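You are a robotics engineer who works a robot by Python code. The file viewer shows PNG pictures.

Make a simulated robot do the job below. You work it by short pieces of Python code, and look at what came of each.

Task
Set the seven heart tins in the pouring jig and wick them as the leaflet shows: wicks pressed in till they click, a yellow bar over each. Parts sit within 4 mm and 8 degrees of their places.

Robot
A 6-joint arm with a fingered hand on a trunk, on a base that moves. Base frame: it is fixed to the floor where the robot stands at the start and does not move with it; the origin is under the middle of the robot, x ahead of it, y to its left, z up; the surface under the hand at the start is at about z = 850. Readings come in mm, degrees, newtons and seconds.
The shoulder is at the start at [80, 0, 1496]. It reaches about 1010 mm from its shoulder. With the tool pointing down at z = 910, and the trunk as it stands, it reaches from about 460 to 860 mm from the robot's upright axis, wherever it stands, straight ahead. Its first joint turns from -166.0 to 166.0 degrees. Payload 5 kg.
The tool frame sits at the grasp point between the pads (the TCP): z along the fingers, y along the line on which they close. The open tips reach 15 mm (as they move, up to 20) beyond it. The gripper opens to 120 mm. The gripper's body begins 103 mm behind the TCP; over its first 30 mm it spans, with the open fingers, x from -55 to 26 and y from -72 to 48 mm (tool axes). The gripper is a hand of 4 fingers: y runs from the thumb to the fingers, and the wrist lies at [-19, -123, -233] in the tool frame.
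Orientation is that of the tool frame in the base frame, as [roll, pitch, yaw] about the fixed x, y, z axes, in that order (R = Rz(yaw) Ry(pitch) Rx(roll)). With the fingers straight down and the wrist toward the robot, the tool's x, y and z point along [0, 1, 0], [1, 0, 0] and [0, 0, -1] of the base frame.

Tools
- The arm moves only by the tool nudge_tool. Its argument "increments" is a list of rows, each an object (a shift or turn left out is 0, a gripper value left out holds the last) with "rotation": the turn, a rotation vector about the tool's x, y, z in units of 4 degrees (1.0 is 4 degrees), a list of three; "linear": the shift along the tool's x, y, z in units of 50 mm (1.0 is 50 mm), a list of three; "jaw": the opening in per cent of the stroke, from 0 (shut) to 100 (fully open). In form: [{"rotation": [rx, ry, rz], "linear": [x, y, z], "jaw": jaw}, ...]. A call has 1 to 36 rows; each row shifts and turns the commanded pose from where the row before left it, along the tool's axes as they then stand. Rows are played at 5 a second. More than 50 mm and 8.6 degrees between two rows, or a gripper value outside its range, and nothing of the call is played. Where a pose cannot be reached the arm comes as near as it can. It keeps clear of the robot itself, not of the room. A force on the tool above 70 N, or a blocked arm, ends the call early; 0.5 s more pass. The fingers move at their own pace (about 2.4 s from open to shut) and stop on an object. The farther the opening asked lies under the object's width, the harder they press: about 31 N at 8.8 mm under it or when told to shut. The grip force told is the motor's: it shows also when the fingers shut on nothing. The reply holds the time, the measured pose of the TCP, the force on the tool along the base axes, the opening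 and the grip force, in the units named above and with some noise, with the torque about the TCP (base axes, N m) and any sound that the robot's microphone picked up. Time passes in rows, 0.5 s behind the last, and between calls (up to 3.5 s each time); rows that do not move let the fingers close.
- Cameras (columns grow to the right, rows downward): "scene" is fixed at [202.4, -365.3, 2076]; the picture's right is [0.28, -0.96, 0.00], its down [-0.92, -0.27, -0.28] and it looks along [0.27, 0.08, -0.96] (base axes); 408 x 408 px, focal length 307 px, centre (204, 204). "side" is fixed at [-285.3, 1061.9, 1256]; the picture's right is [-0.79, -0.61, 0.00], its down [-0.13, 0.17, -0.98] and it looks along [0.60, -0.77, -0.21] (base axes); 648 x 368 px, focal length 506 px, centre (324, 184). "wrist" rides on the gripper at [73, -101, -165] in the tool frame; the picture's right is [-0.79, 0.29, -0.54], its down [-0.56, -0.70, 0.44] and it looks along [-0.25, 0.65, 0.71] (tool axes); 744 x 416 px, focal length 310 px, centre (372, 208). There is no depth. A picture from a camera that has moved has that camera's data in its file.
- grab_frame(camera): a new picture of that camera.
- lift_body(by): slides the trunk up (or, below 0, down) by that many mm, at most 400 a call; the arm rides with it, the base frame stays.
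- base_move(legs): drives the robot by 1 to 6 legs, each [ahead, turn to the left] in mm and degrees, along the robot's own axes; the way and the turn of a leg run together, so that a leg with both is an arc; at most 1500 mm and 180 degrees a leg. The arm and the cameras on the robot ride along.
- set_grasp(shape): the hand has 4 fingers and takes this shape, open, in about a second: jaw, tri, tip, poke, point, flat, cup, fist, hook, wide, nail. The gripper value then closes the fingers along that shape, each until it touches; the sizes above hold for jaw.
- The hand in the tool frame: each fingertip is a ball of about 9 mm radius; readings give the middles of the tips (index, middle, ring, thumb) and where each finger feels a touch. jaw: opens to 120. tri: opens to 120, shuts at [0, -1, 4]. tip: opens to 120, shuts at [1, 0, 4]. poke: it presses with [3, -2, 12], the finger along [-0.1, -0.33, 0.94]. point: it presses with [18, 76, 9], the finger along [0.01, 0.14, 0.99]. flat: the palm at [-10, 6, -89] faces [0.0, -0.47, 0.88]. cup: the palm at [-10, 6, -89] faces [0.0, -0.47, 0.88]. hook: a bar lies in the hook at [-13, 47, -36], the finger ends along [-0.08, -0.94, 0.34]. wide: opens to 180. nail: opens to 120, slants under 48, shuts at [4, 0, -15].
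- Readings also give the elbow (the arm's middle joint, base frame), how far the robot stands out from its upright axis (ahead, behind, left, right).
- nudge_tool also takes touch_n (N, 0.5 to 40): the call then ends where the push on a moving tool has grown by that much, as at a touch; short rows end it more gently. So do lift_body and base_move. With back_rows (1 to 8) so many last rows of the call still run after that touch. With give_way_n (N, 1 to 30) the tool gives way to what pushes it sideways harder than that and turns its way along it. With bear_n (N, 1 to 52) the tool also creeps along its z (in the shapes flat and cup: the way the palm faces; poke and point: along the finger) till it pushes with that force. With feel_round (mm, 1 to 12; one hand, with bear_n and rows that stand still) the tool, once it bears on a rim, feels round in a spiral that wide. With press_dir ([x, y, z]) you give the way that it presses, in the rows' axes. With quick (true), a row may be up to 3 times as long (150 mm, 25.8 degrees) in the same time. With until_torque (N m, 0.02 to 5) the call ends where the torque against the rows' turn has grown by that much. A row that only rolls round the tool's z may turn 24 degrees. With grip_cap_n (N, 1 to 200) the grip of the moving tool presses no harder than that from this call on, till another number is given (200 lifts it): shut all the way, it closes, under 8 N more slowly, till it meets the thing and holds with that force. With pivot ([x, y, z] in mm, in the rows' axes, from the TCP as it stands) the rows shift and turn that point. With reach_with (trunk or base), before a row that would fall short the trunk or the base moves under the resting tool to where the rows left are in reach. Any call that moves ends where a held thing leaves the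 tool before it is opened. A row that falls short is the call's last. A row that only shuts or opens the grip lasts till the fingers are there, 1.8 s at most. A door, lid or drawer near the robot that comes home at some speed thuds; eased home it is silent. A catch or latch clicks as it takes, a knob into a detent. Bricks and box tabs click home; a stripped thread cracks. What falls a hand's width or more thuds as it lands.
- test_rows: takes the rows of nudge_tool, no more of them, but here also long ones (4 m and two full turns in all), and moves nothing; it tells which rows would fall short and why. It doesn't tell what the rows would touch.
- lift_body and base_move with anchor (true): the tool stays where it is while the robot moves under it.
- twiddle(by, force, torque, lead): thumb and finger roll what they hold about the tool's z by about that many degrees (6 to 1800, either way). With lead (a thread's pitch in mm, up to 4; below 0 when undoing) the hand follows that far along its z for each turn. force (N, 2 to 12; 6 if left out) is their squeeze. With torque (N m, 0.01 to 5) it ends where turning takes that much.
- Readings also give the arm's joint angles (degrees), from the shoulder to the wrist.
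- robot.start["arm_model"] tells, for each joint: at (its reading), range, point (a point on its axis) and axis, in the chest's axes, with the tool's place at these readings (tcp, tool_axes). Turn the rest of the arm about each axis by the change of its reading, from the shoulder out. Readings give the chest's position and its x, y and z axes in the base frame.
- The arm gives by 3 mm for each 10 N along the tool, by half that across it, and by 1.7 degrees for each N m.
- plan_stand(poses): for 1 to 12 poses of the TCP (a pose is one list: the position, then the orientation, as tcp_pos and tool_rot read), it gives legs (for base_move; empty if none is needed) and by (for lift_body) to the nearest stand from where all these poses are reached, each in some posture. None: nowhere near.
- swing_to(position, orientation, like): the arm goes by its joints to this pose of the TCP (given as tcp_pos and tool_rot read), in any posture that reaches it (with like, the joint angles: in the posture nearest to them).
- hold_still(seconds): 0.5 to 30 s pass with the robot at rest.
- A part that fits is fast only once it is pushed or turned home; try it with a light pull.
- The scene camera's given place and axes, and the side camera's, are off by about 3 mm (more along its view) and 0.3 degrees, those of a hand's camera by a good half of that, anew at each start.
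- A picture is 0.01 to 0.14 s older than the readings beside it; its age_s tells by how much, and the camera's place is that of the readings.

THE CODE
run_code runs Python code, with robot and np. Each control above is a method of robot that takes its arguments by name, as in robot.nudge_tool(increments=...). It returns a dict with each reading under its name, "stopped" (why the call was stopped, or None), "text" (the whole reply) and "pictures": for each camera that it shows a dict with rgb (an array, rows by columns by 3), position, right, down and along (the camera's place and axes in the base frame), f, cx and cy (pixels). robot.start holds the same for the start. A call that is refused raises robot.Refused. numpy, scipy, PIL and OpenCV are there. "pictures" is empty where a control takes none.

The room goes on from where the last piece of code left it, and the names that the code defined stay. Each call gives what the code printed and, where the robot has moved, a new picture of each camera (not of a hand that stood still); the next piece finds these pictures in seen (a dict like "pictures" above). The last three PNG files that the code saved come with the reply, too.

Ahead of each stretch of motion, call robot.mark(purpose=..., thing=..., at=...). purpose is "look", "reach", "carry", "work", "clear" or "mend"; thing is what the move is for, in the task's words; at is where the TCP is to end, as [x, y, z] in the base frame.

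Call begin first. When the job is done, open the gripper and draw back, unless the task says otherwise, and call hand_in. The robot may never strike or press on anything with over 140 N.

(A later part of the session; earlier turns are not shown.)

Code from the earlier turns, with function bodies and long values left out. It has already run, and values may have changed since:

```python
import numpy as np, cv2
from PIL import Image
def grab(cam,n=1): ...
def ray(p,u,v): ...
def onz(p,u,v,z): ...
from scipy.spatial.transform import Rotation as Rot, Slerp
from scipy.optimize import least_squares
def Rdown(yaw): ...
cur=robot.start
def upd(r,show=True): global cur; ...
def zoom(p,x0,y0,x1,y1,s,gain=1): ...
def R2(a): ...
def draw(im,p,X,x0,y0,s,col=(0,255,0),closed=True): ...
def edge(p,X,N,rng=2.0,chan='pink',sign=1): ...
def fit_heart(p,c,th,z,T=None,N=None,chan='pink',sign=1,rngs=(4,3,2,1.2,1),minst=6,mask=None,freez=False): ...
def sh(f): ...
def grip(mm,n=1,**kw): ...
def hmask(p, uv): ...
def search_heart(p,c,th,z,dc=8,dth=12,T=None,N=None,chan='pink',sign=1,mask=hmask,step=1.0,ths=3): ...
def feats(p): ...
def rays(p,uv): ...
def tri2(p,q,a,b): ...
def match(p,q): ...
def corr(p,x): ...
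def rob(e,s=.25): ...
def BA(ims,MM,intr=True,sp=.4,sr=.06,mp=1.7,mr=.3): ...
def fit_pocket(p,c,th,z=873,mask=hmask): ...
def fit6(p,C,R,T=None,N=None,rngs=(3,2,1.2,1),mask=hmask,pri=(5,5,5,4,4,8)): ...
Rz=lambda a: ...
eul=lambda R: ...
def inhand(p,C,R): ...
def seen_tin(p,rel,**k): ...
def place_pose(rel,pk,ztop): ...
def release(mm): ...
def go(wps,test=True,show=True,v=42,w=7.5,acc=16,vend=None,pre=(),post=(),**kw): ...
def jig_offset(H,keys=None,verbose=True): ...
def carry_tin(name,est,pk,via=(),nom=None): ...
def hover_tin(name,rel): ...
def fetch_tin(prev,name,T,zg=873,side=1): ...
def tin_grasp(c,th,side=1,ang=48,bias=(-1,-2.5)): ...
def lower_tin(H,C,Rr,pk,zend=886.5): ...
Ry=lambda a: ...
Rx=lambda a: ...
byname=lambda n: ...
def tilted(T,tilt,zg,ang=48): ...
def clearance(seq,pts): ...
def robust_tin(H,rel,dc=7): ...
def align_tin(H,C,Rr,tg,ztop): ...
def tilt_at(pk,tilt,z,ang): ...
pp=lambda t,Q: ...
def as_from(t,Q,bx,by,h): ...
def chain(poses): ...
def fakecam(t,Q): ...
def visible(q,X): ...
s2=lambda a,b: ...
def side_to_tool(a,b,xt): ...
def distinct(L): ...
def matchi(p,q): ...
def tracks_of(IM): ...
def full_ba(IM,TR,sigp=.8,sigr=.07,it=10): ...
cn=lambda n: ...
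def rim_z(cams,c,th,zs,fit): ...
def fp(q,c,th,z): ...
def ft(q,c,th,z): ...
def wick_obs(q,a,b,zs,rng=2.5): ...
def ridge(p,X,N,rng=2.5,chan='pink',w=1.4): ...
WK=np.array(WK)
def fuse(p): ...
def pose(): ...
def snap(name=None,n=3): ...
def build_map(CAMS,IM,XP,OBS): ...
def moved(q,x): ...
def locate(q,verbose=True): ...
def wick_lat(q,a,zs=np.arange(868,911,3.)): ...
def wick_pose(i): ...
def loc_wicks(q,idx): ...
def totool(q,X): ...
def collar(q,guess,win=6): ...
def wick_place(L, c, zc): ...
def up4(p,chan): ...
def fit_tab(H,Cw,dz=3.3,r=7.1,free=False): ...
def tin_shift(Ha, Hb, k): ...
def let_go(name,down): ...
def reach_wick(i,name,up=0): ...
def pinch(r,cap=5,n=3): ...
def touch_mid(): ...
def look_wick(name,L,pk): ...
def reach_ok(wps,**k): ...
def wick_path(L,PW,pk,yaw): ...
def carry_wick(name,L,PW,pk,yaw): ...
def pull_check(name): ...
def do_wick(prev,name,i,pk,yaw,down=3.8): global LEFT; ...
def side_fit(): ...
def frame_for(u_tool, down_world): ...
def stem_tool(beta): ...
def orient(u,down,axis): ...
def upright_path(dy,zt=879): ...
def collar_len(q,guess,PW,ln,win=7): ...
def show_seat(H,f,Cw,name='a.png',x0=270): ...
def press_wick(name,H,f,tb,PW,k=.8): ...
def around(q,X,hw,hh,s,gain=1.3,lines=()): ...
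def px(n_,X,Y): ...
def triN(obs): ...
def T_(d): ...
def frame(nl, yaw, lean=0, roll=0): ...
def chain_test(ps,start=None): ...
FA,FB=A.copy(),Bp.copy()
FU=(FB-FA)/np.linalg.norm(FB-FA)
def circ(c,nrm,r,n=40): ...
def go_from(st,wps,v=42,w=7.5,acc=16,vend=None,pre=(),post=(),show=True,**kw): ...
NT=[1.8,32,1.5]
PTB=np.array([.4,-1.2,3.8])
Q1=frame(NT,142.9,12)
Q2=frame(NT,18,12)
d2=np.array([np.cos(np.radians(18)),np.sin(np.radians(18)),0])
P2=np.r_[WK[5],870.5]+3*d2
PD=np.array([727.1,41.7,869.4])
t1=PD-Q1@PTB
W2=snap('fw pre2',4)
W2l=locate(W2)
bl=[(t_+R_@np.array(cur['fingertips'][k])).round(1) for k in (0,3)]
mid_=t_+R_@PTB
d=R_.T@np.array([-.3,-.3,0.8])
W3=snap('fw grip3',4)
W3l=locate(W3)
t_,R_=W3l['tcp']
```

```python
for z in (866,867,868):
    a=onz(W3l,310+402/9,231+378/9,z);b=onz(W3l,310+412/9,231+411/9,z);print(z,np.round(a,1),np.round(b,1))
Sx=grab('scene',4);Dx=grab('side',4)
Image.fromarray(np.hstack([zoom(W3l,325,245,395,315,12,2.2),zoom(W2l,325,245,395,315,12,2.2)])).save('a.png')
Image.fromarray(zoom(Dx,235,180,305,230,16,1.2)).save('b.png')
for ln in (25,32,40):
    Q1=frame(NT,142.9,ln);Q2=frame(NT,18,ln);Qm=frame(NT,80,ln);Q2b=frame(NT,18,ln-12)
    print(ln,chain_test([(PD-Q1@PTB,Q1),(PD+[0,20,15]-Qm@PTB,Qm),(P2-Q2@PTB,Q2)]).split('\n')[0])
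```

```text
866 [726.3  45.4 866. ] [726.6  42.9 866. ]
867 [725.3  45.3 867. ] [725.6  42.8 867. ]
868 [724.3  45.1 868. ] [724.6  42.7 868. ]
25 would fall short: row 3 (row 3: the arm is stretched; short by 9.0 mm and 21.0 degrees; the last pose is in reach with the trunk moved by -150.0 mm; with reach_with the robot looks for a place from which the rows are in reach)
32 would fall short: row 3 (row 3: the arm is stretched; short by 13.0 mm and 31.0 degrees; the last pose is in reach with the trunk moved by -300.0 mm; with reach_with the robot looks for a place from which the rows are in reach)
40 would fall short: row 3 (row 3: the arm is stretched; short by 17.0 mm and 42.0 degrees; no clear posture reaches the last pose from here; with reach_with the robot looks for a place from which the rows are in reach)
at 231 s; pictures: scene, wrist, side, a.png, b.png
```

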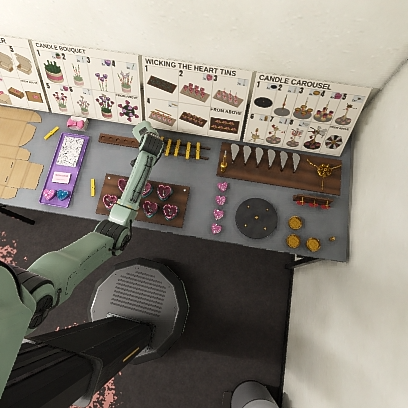

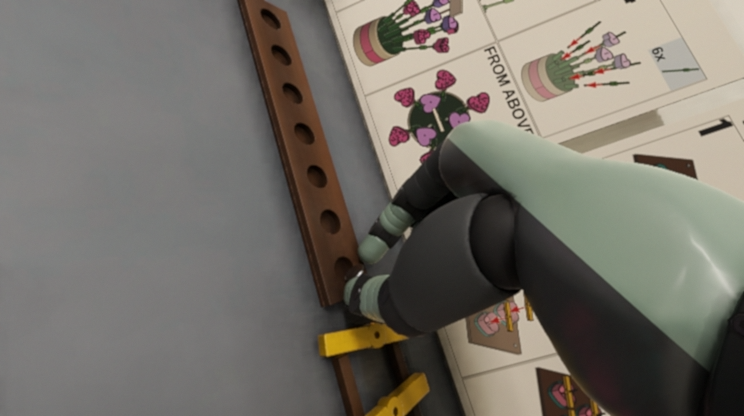

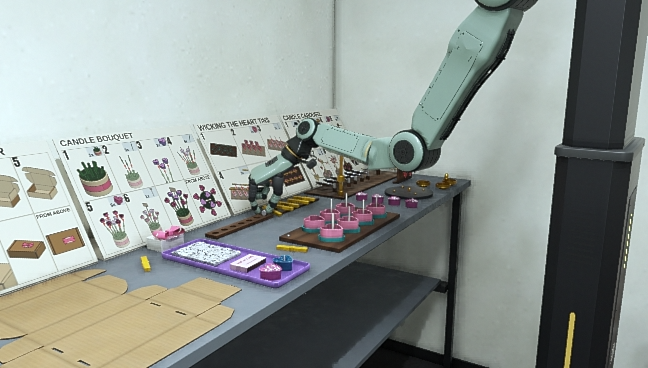

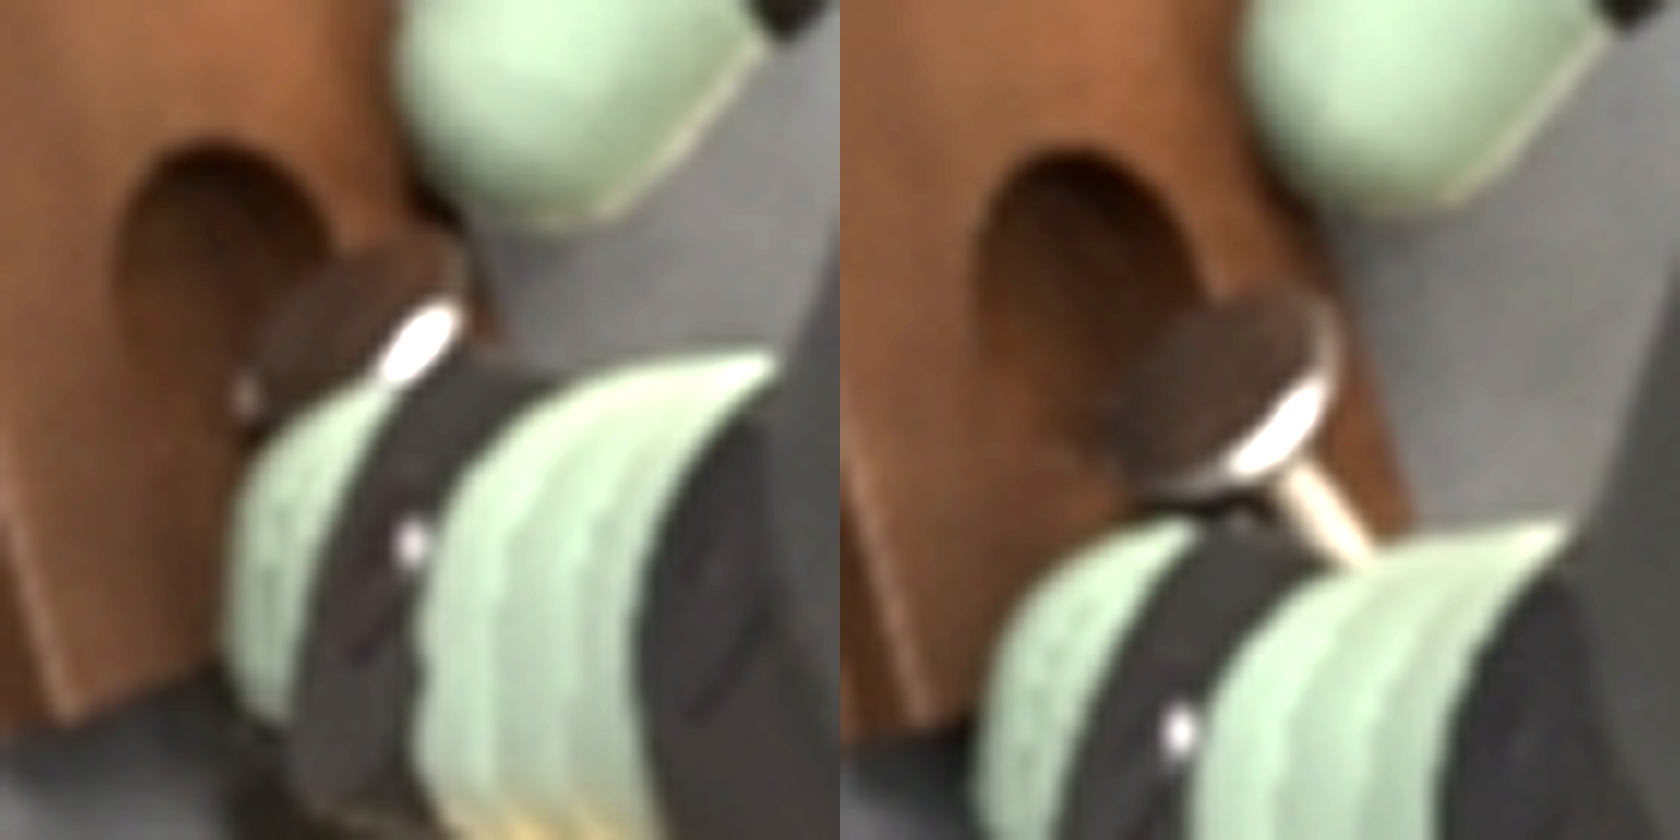

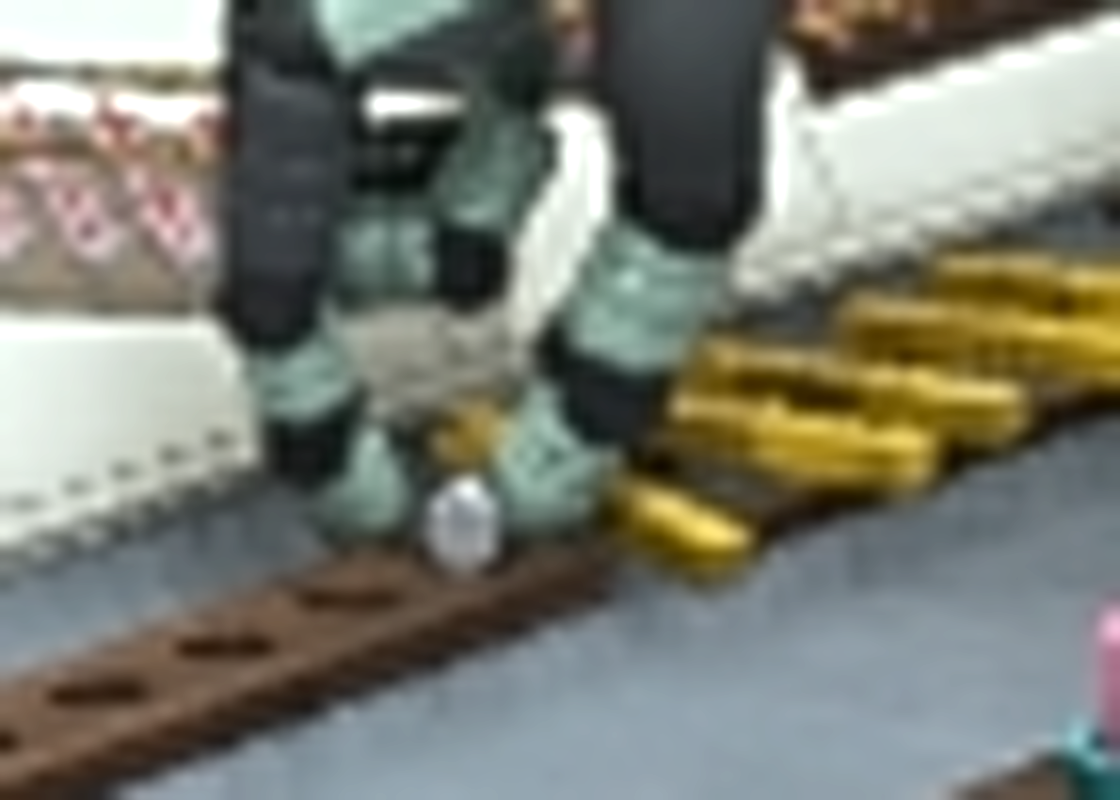

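```python
p,R=W3l['tcp'];Q1=Rdown(141)
robot.mark(purpose='mend',thing='fallen wick',at=[726.5,45,885])
go_from((p,R),[(p+[0,0,12],R,6,26),(np.array([724,45,896.]),Q1,0,26)],v=14,w=5,acc=8,pre=[{'jaw':26/1.2}],show=False)
upd(robot.set_grasp(shape='nail'));print(cur['fingertips'])
W4=snap('fw nail open',4);W4l=locate(W4)
Image.fromarray(np.hstack([around(W4l,FA+20*FU,50,45,8),around(W4l,FA+20*FU,50,45,8,lines=[([FA,FB],(0,255,0)),(circ(FA,FU,7),(0,255,255)),(circ(np.r_[WK[6],860.4],np.array([0,0,1.]),8.5),(255,0,255))])])).save('a.png')
```

```text
t 234.6 p [722.1, 46.0, 895.5] rot [179.6, 0.4, 140.9] F [0.3, -0.5, 0.4] open 111.1 g 0.0 stop None
[[0.0, 65.1, 3.6], [-10.6, -5.4, -56.3], [-32.4, -8.0, -66.5], [0.2, -68.7, 2.6]]
   locate 280 [ 0.38 -0.51  0.6   0.05  0.   -0.03] sd [0.24 0.22 0.22] med 0.17
at 235 s; pictures: scene, wrist, side, a.png
```

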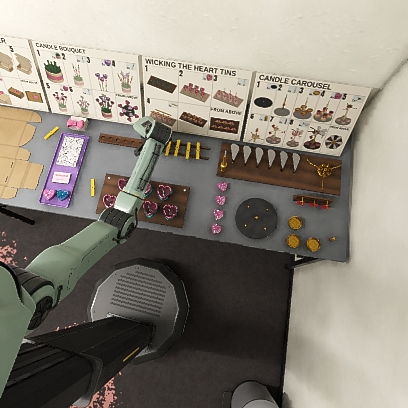

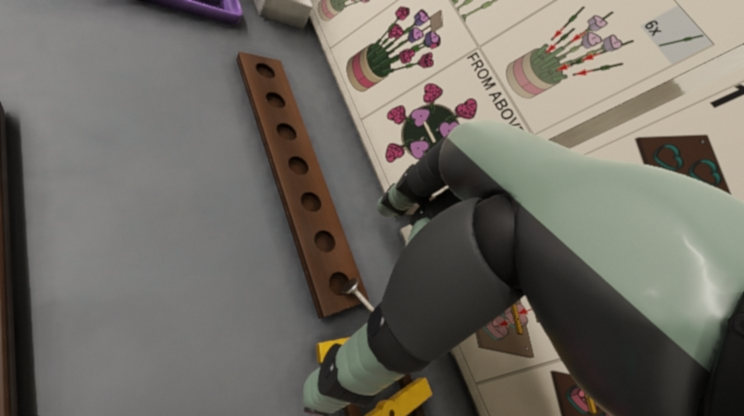

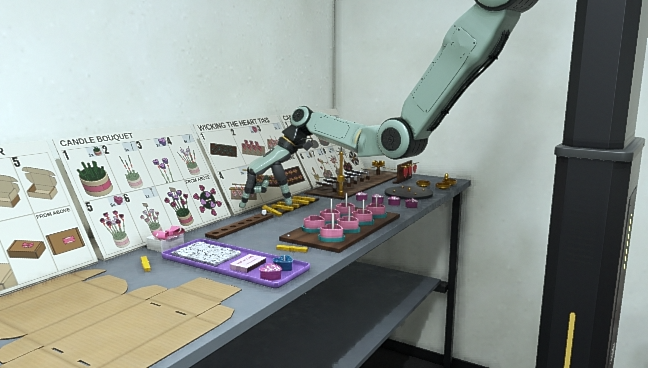

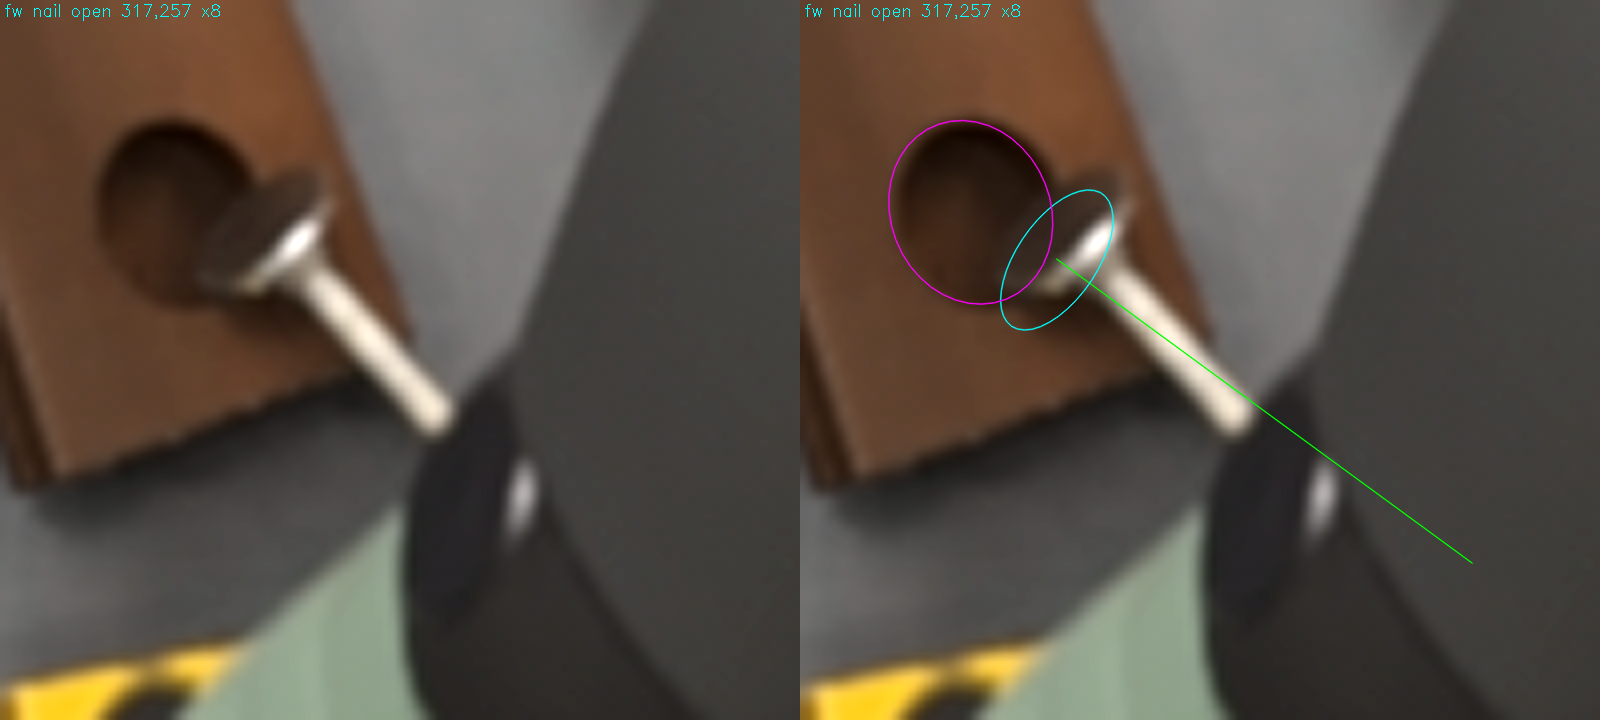

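```python
q=W4l;P_=lambda X,Y:(317+X/8,257+Y/8)
for z in (866,866.7,867.4):
    a=onz(q,*P_(261,232),z);out=[]
    for zt in (852.5,854.4):
        # tip lies in the plane camera-a-stem, 60 mm from a
        r1=ray(q,*P_(435,415));nrm=np.cross(a-q['position'],r1);h=np.sqrt(60**2-(z-zt)**2)
        ang=least_squares(lambda t:nrm@(np.r_[a[:2]+h*np.array([np.cos(t[0]),np.sin(t[0])]),zt]-a),[-.8]).x[0];out.append((round(np.degrees(ang),1),(a[:2]+h*np.array([np.cos(ang),np.sin(ang)])).round(1)))
    print(z,a.round(1),out)
Sx=grab('scene',5);Dx=grab('side',5)
Image.fromarray(np.hstack([zoom(Dx,240,180,300,230,14,1.2),zoom(Sx,135,125,185,175,14,1.2)])).save('b.png')
```

```text
866 [727.5  45.2 866. ] [(np.float64(-46.7), array([767.6,   2.6])), (np.float64(-47.9), array([767. ,   1.5]))]
866.7 [727.1  45.1 866.7] [(np.float64(-46.2), array([767.4,   3. ])), (np.float64(-47.5), array([766.8,   1.8]))]
867.4 [726.6  45.  867.4] [(np.float64(-45.8), array([767.1,   3.3])), (np.float64(-47.0), array([766.5,   2.1]))]
at 237 s; pictures: b.png
```

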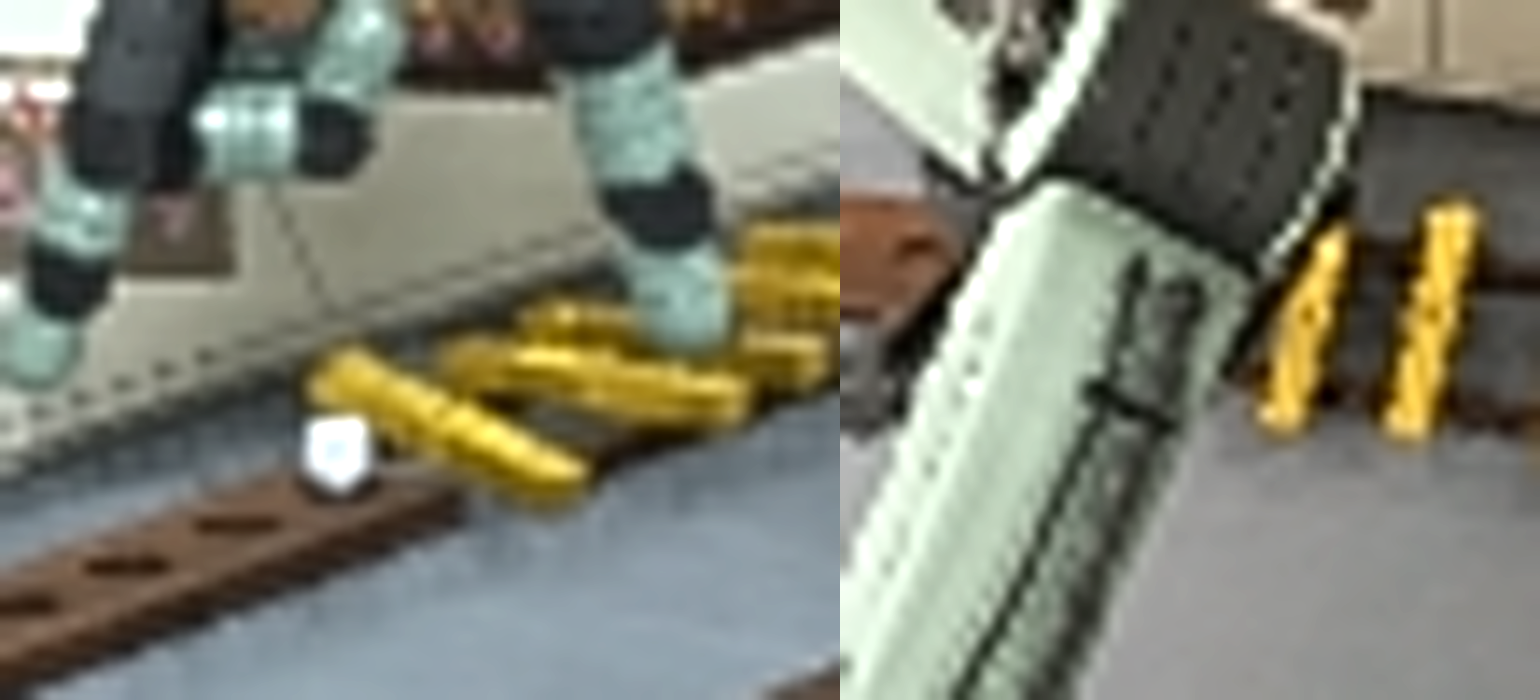

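```python
FA=np.array([727.1,45.1,866.7]);FB=np.array([767.3,2.6,853.5]);FU=(FB-FA)/np.linalg.norm(FB-FA)
Q1=Rdown(133.5);PDn=FA+FU*1.0
robot.mark(purpose='mend',thing='fallen wick',at=[727,45,862])
go_from(W4l['tcp'],[(np.r_[PDn[:2],893]-Q1@[2.5,0,0],Q1,0,24)],v=6,w=3,acc=6,post=[{'jaw':24/1.2}])
print(cur['fingertips'],cur['opening'])
W5=snap('fw nail 24',4);W5l=locate(W5)
Dx=grab('side',5)
Image.fromarray(np.hstack([around(W5l,FA+[0,0,15],55,50,8),cv2.resize(zoom(Dx,235,170,295,225,14,1.2),(872,800))])).save('a.png')
```

```text
t 238.5 p [730.2, 42.7, 892.7] rot [-179.9, -0.2, 133.8] F [-0.3, -0.3, 0.8] open 46.2 g 0.0 stop None
   | joints allow a turn about the tool's z of: [140.0, -40.0]
   rows 5
[[3.3, 30.7, -14.4], [-10.6, -5.4, -56.3], [-32.4, -8.0, -66.5], [2.0, -30.4, -16.2]] 46.2
   locate 197 [-0.47 -0.02  0.29  0.01 -0.    0.01] sd [0.23 0.21 0.21] med 0.16
at 239 s; pictures: scene, wrist, side, a.png
```

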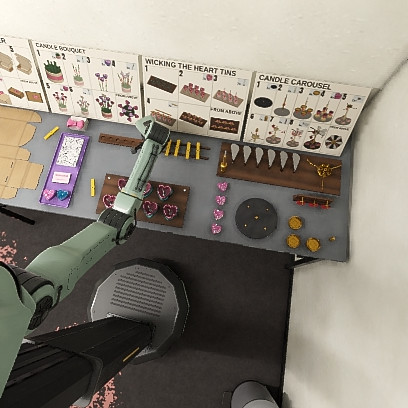

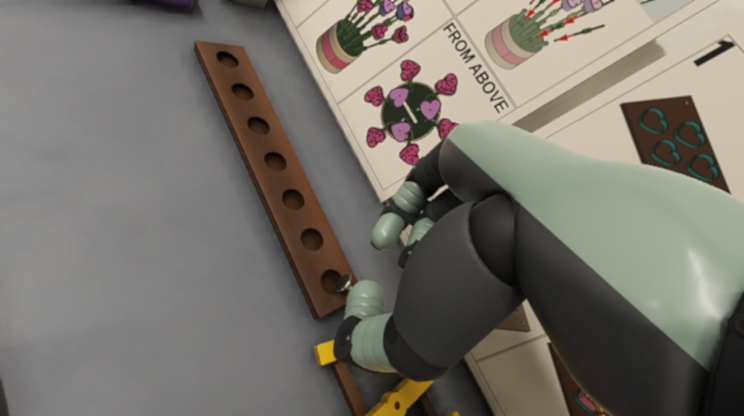

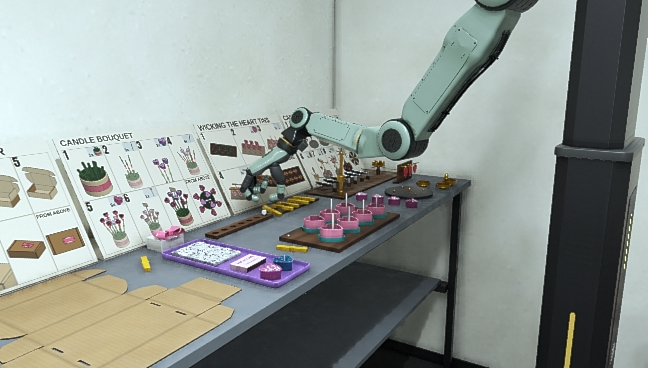

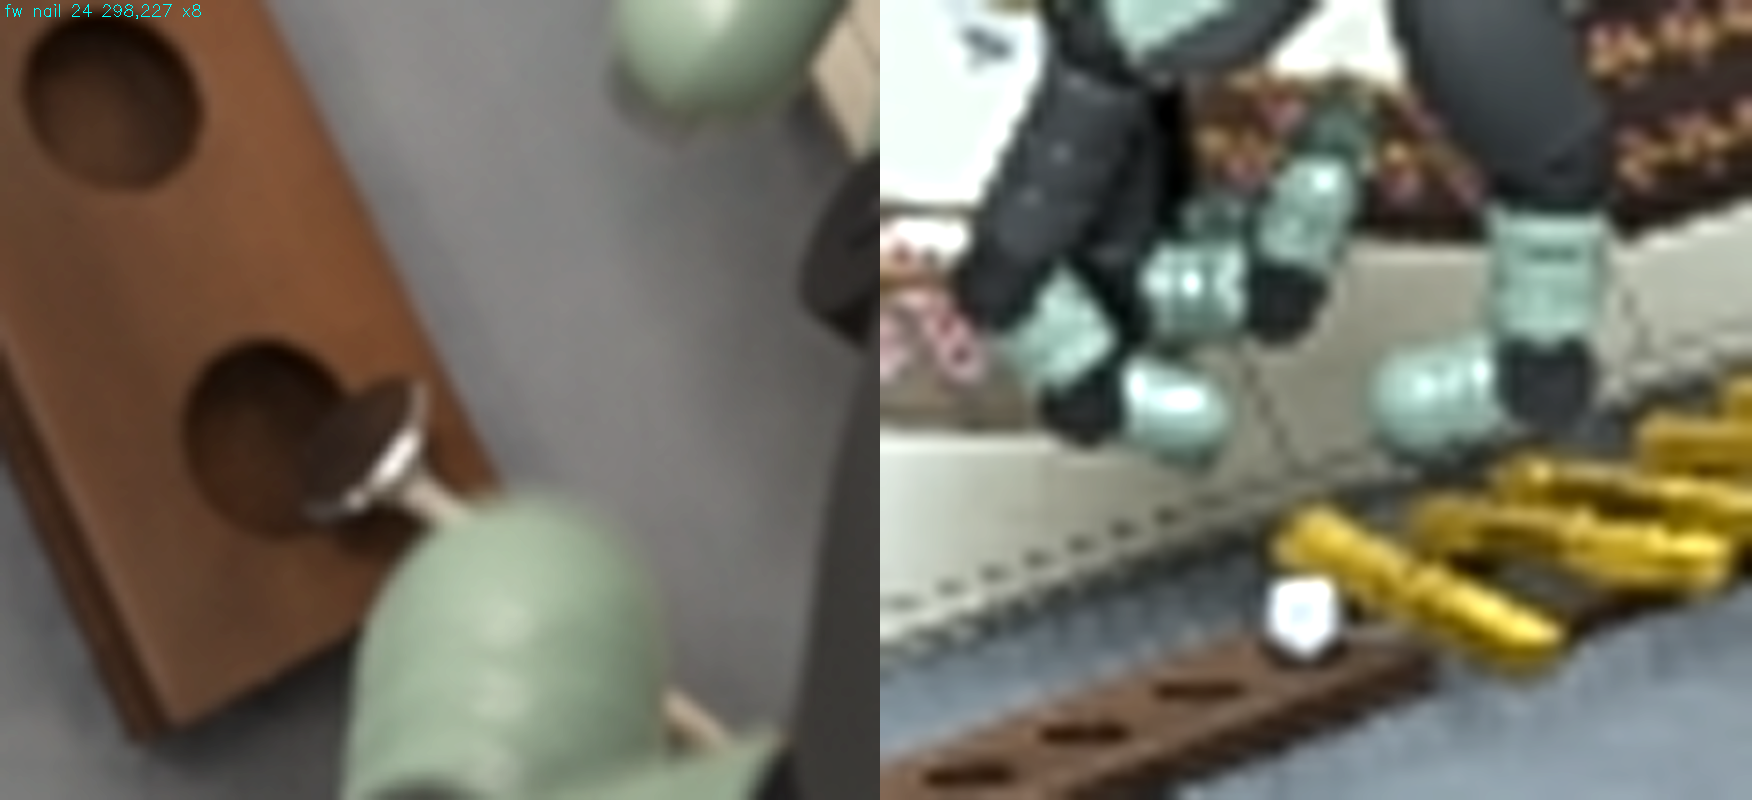

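```python
NN=[1.3,45,1.5];PNB=np.array([3.1,0,-15.2]);Q1=frame(NN,133.5,0)
PDn=np.r_[(FA+FU*.9)[:2]+3*.22*FU[:2],868.5];t1=PDn-Q1@PNB
robot.mark(purpose='mend',thing='fallen wick',at=t1.tolist())
go_from(W5l['tcp'],[(t1+[0,0,18],Q1,6),(t1,Q1,0)],v=5,w=2,acc=5,vend=1,touch_n=2)
W6=snap('fw nail pre',4);W6l=locate(W6);print(cur['fingertips'])
t_,R_=W6l['tcp'];bl=[(t_+R_@np.array(cur['fingertips'][k])).round(1) for k in (0,3)];mid_=np.mean(bl,0);print('balls',bl,'mid',mid_.round(1),'s',[((b_-FA)@FU).round(1) for b_ in bl])
Dx=grab('side',5)
Image.fromarray(np.hstack([around(W6l,FA,55,50,8,lines=[([FA,FB],(0,255,0)),(circ(FA,FU,7),(0,255,255))]),cv2.resize(zoom(Dx,235,180,295,235,14,1.2),(872,800))])).save('a.png')
```

```text
t 241.7 p [731.0, 40.0, 853.2] rot [178.4, -0.1, 131.7] F [0.7, 0.2, 0.6] open 23.6 g 0.1 stop stopped in row 11: the force on the tool changed by as much as was asked; the commanded pose now lies on the row's line, as far along as the tool got
   | touch: [-, -, -, [4.5, -20.9, -6.2]]
   | joints allow a turn about the tool's z of: [130.0, -40.0]
   | stopped in row 11: the force on the tool changed by as much as was asked; the commanded pose now lies on the row's line, as far along as the tool got
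   rows 11
   locate 51 [ 0.43  0.66  1.19  0.04 -0.02 -0.  ] sd [0.27 0.22 0.2 ] med 0.15
[[3.9, 20.8, -14.5], [-10.6, -5.4, -56.3], [-32.5, -7.8, -65.6], [2.9, -22.3, -16.3]]
balls [array([743.6,  57.3, 869.8]), array([712.1,  27.9, 870.4])] mid [727.8  42.6 870.1] s [np.float64(1.7), np.float64(1.3)]
at 242 s; pictures: scene, wrist, side, a.png
```

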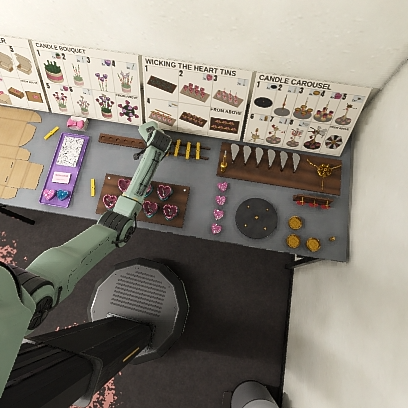

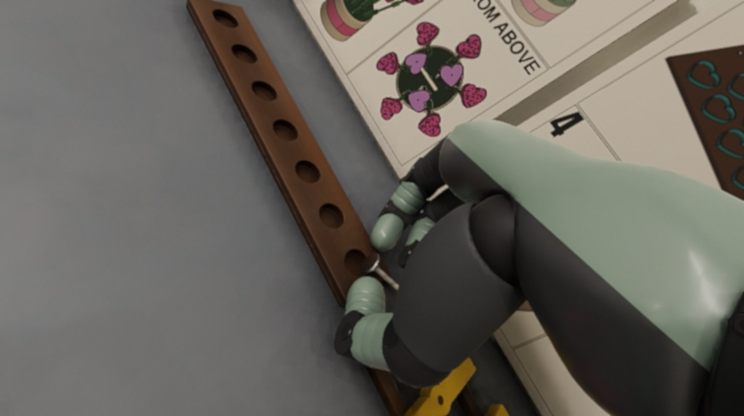

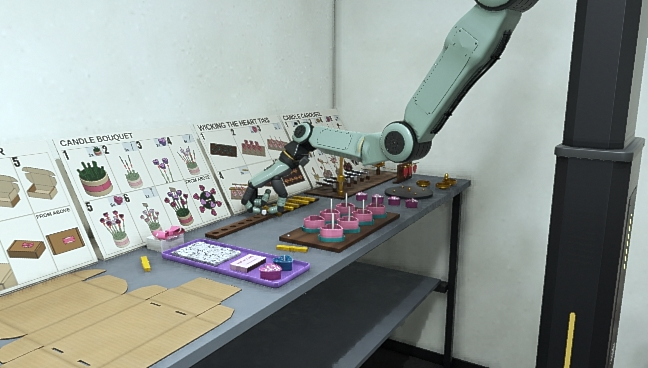

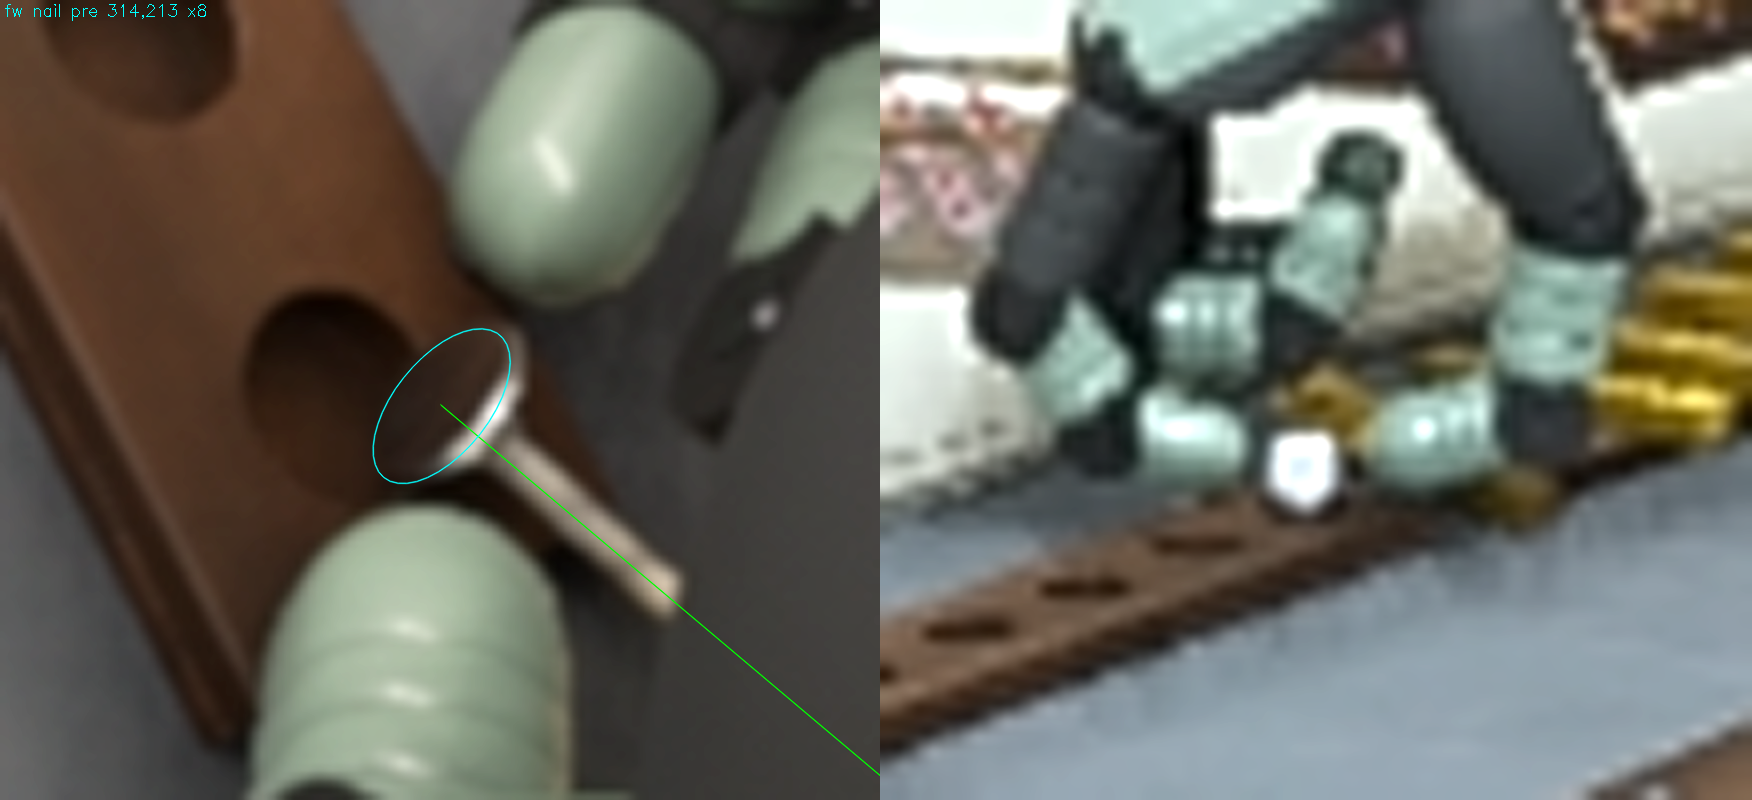

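```python
upd(robot.nudge_tool(increments=[{'linear':[0.1/50,1.4/50,0],'jaw':0}]+[{}]*4,grip_cap_n=5,bear_n=2));print(cur['fingertips'])
W7=snap('fw nail grip',4);W7l=locate(W7)
t_,R_=W7l['tcp'];bl=[(t_+R_@np.array(cur['fingertips'][k])).round(1) for k in (0,3)];mid_=np.mean(bl,0);print('balls',bl,'mid',mid_.round(1),'s',[((b_-FA)@FU).round(1) for b_ in bl])
Dx=grab('side',5)
Image.fromarray(np.hstack([around(W7l,FA,55,50,8,lines=[([FA,FB],(0,255,0)),(circ(FA,FU,7),(0,255,255))]),cv2.resize(zoom(Dx,235,180,295,235,14,1.2),(872,800))])).save('a.png')
```

```text
t 243.2 p [731.7, 41.2, 854.3] rot [178.3, -0.1, 131.7] F [-0.4, 0.6, 0.5] open 7.3 g 5.1 stop None
   | mean force: [-0.07, 0.18, 0.92]
   | touch: [[6.7, 5.5, -10.6], -, -, [5.9, -9.7, -9.6]]
   | joints allow a turn about the tool's z of: [130.0, -40.0]
[[4.9, 11.3, -14.9], [-10.9, -3.9, -62.5], [-32.8, -7.5, -71.1], [2.2, -16.0, -17.3]]
   locate 53 [ 0.2   0.4   0.47 -0.03 -0.02  0.02] sd [0.27 0.22 0.2 ] med 0.22
balls [array([736.2,  53.3, 869.4]), array([717.5,  33.1, 871. ])] mid [726.8  43.2 870.2] s [np.float64(-0.3), np.float64(1.1)]
at 243 s; pictures: scene, wrist, side, a.png
```

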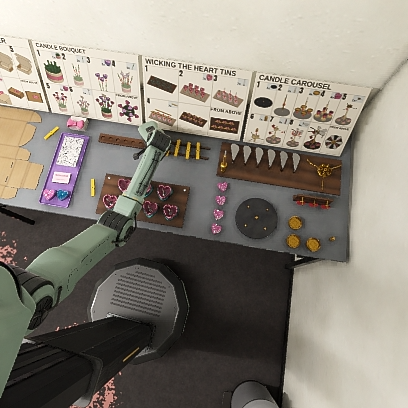

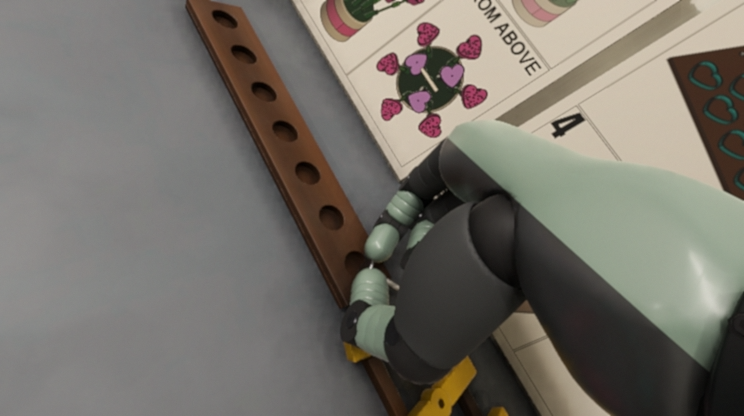

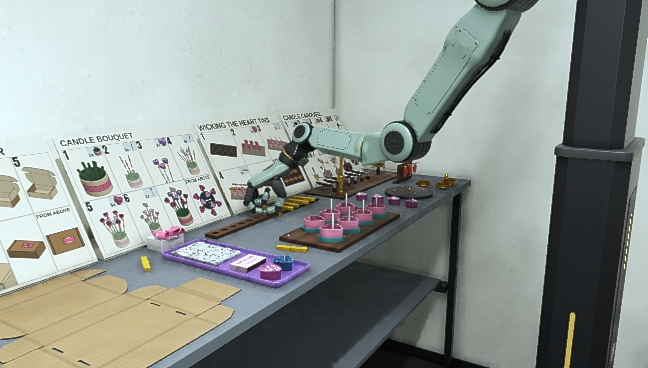

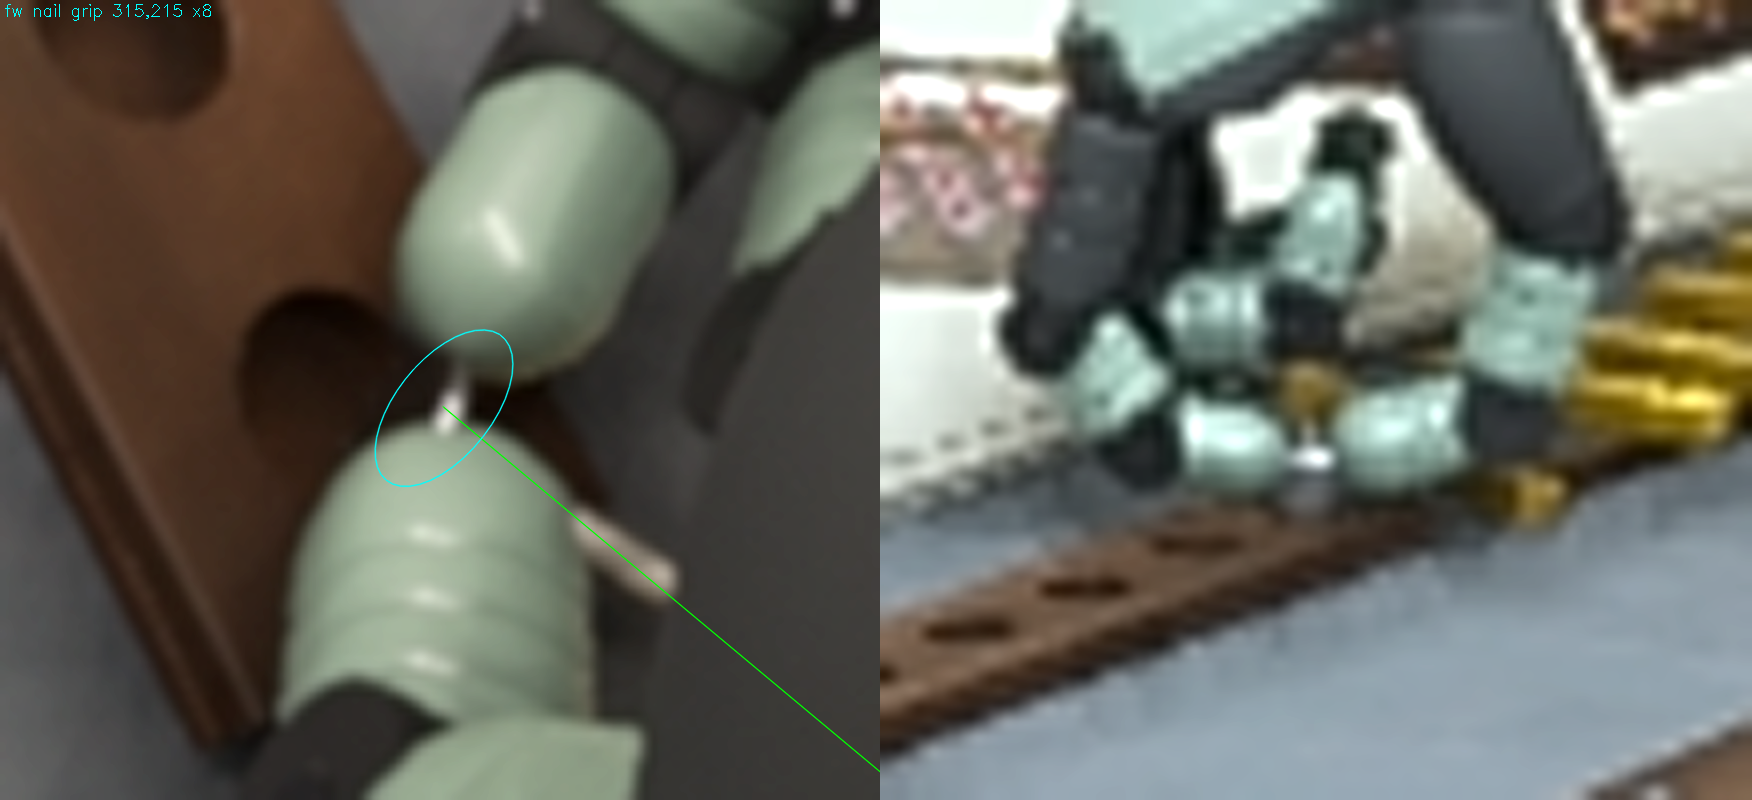

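```python
p,R=W7l['tcp'];TB=np.array([6.2,-2.1,-10.]);c_=p+R@TB;uh=np.r_[FU[:2]/np.linalg.norm(FU[:2]),0];print(c_)
robot.mark(purpose='mend',thing='fallen wick',at=(p+[-8,10,24]).tolist())
Qa=Rz(5)@R
go_from((p,R),[(c_-4*uh+[0,0,4.5]-Qa@TB,Qa,3),(c_-12*uh+[0,0,12]-Qa@TB,Qa,5),(c_-14*uh+[0,0,24]-Qa@TB,Qa,0)],v=7,w=4,acc=4)
W8=snap('fw nail up',4);W8l=locate(W8);print(cur['fingertips'])
Dx=grab('side',5)
Image.fromarray(np.hstack([around(W8l,W8l['tcp'][0]+W8l['tcp'][1]@TB,55,50,8),cv2.resize(zoom(Dx,230,170,290,225,14,1.2),(872,800))])).save('a.png')
```

```text
[725.40678149  45.49442208 864.11870639]
t 245.0 p [721.5, 52.9, 876.9] rot [178.4, 0.3, 136.7] F [0.5, -0.2, -0.6] open 6.2 g 2.9 stop None
   | touch: [[8.3, 5.2, -8.2], -, -, [6.6, -9.2, -9.0]]
   | joints allow a turn about the tool's z of: [150.0, -50.0]
   rows 7
   locate 240 [-0.53 -0.33  0.57  0.01 -0.01 -0.  ] sd [0.24 0.21 0.21] med 0.17
[[4.9, 11.3, -14.9], [-11.0, -4.2, -62.6], [-33.0, -7.0, -73.4], [2.2, -16.0, -17.3]]
at 245 s; pictures: scene, wrist, side, a.png
```

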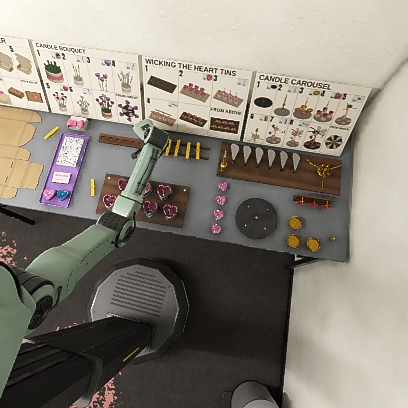

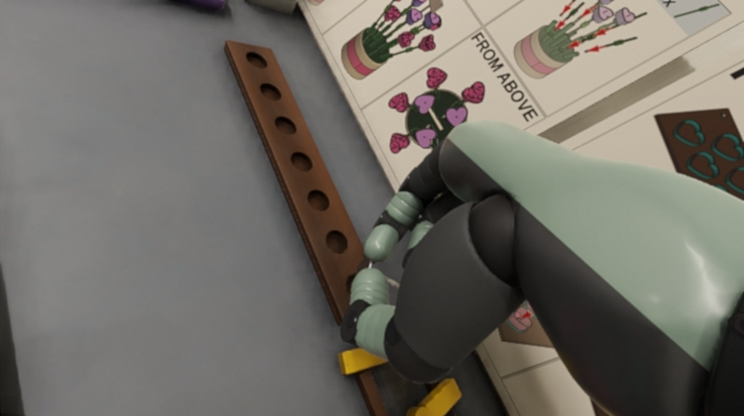

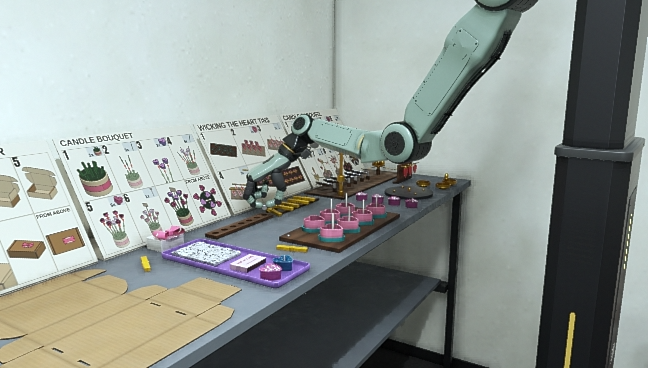

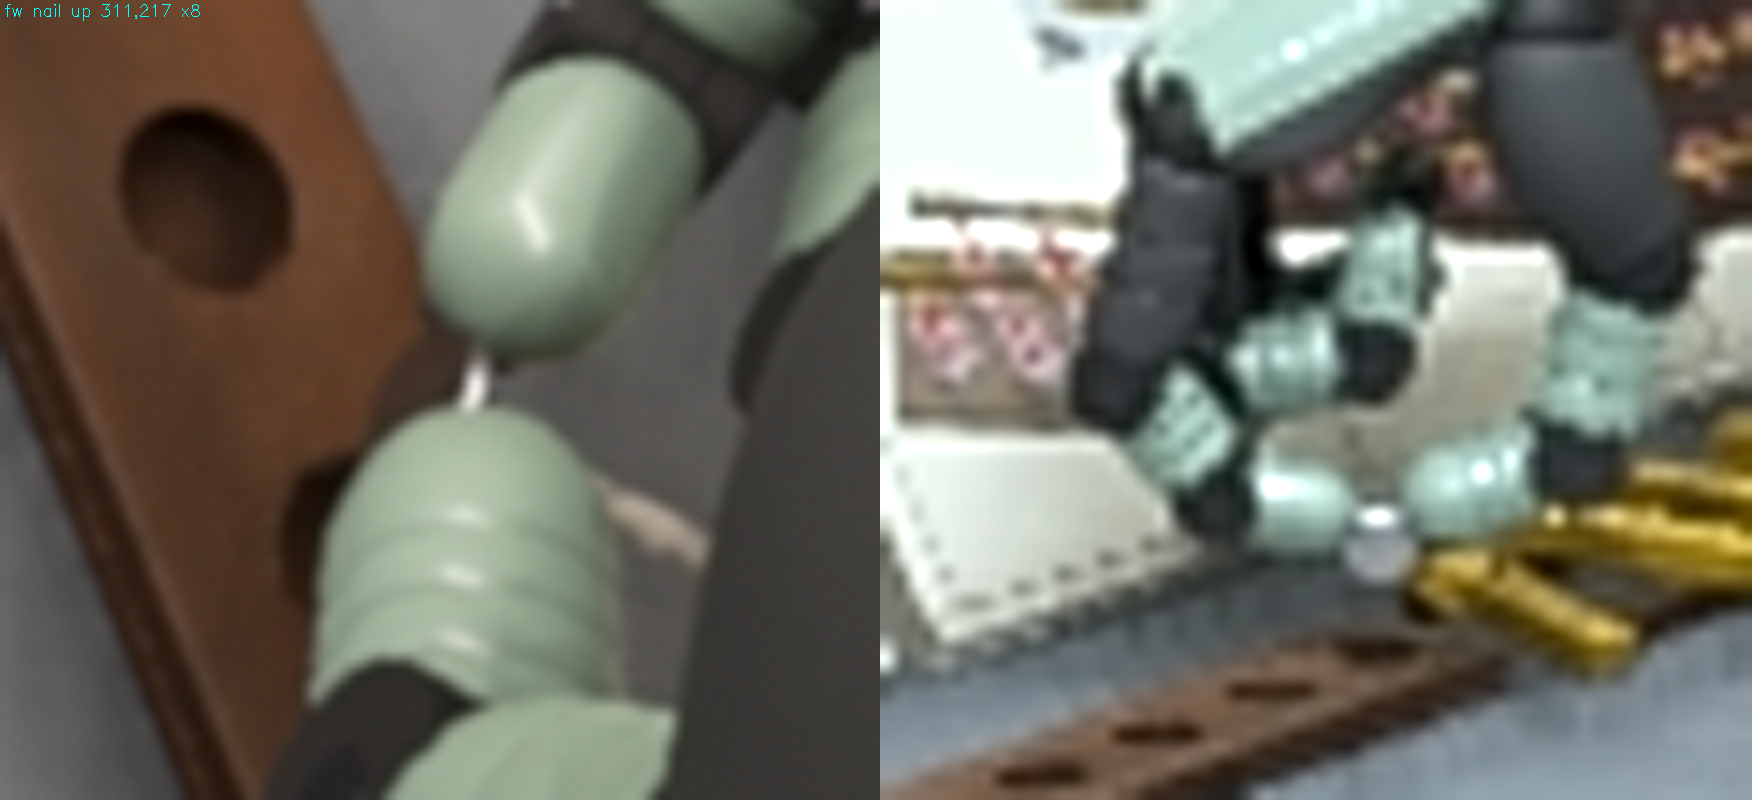

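```python
TB=np.array([7.0,-2.0,-8.6]);t_,R_=W8l['tcp']
o_=R_.T@(W8l['position']-t_);d_=R_.T@ray(W8l,311+660/8,217+524/8)
for nl in ([0,1,0.],[.06,1,.03],[.12,1,.05]):
    nl=np.array(nl);k_=((TB-o_)@nl)/(d_@nl);u_=o_+k_*d_-TB;print(nl,u_.round(1),'slope',np.degrees(np.arcsin((R_@u_)[2]/np.linalg.norm(u_))).round(1))
dH=np.array([np.cos(np.radians(6.7)),np.sin(np.radians(6.7)),0]);c0=t_+R_@TB;c1=np.r_[WK[5],873]+3*dH
Qe=frame([.06,1,.02],9,0);Qm=Slerp([0,1],Rot.from_matrix([R_,Qe]))(.75).as_matrix()
wps=[(c0*.25+c1*.75+[0,0,12]-Qm@TB,Qm,20),(c1-Qe@TB,Qe,0)]
print(reach_ok(wps+[(c1-[0,0,11]-Qe@TB,Qe,0)]))
robot.mark(purpose='mend',thing='fallen wick',at=(c1-[0,0,10]-Qe@TB).tolist())
go_from(W8l['tcp'],wps,v=30,w=7.5,acc=10,vend=6)
W9=snap('fw over hole',4);W9l=locate(W9);print(cur['fingertips'])
Dx=grab('side',5);t_,R_=W9l['tcp'];c_=t_+R_@TB;print('tab',c_.round(1),(c_-c1).round(1))
Image.fromarray(np.hstack([around(W9l,c_,55,50,8,lines=[(circ(np.r_[WK[k],860.4],np.array([0,0,1.]),8.5),(255,0,255)) for k in (4,5,6)]),cv2.resize(zoom(Dx,225,180,285,235,14,1.2),(872,800))])).save('a.png')
```

```text
[0. 1. 0.] [-20.7   0.   -4. ] slope 11.0
[0.06 1.   0.03] [-21.9   1.4  -1.9] slope 5.1
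[0.12 1.   0.05] [-23.2   2.8   0.3] slope -0.4
True
t 249.7 p [714.5, 80.8, 863.9] rot [179.1, 0.0, 5.7] F [-0.3, -0.7, 0.7] open 5.5 g 5.3 stop None
   | touch: [[7.4, 4.8, -7.2], -, -, [5.6, -8.7, -7.4]]
   | joints allow a turn about the tool's z of: [10.0, -180.0]
   rows 22
   locate: only 4
[[4.6, 10.3, -13.7], [-11.1, -3.2, -66.6], [-32.4, -6.2, -74.7], [3.0, -15.1, -16.3]]
tab [720.4  84.1 872.6] [-1.   0.5 -0.4]
at 250 s; pictures: scene, wrist, side, a.png
```

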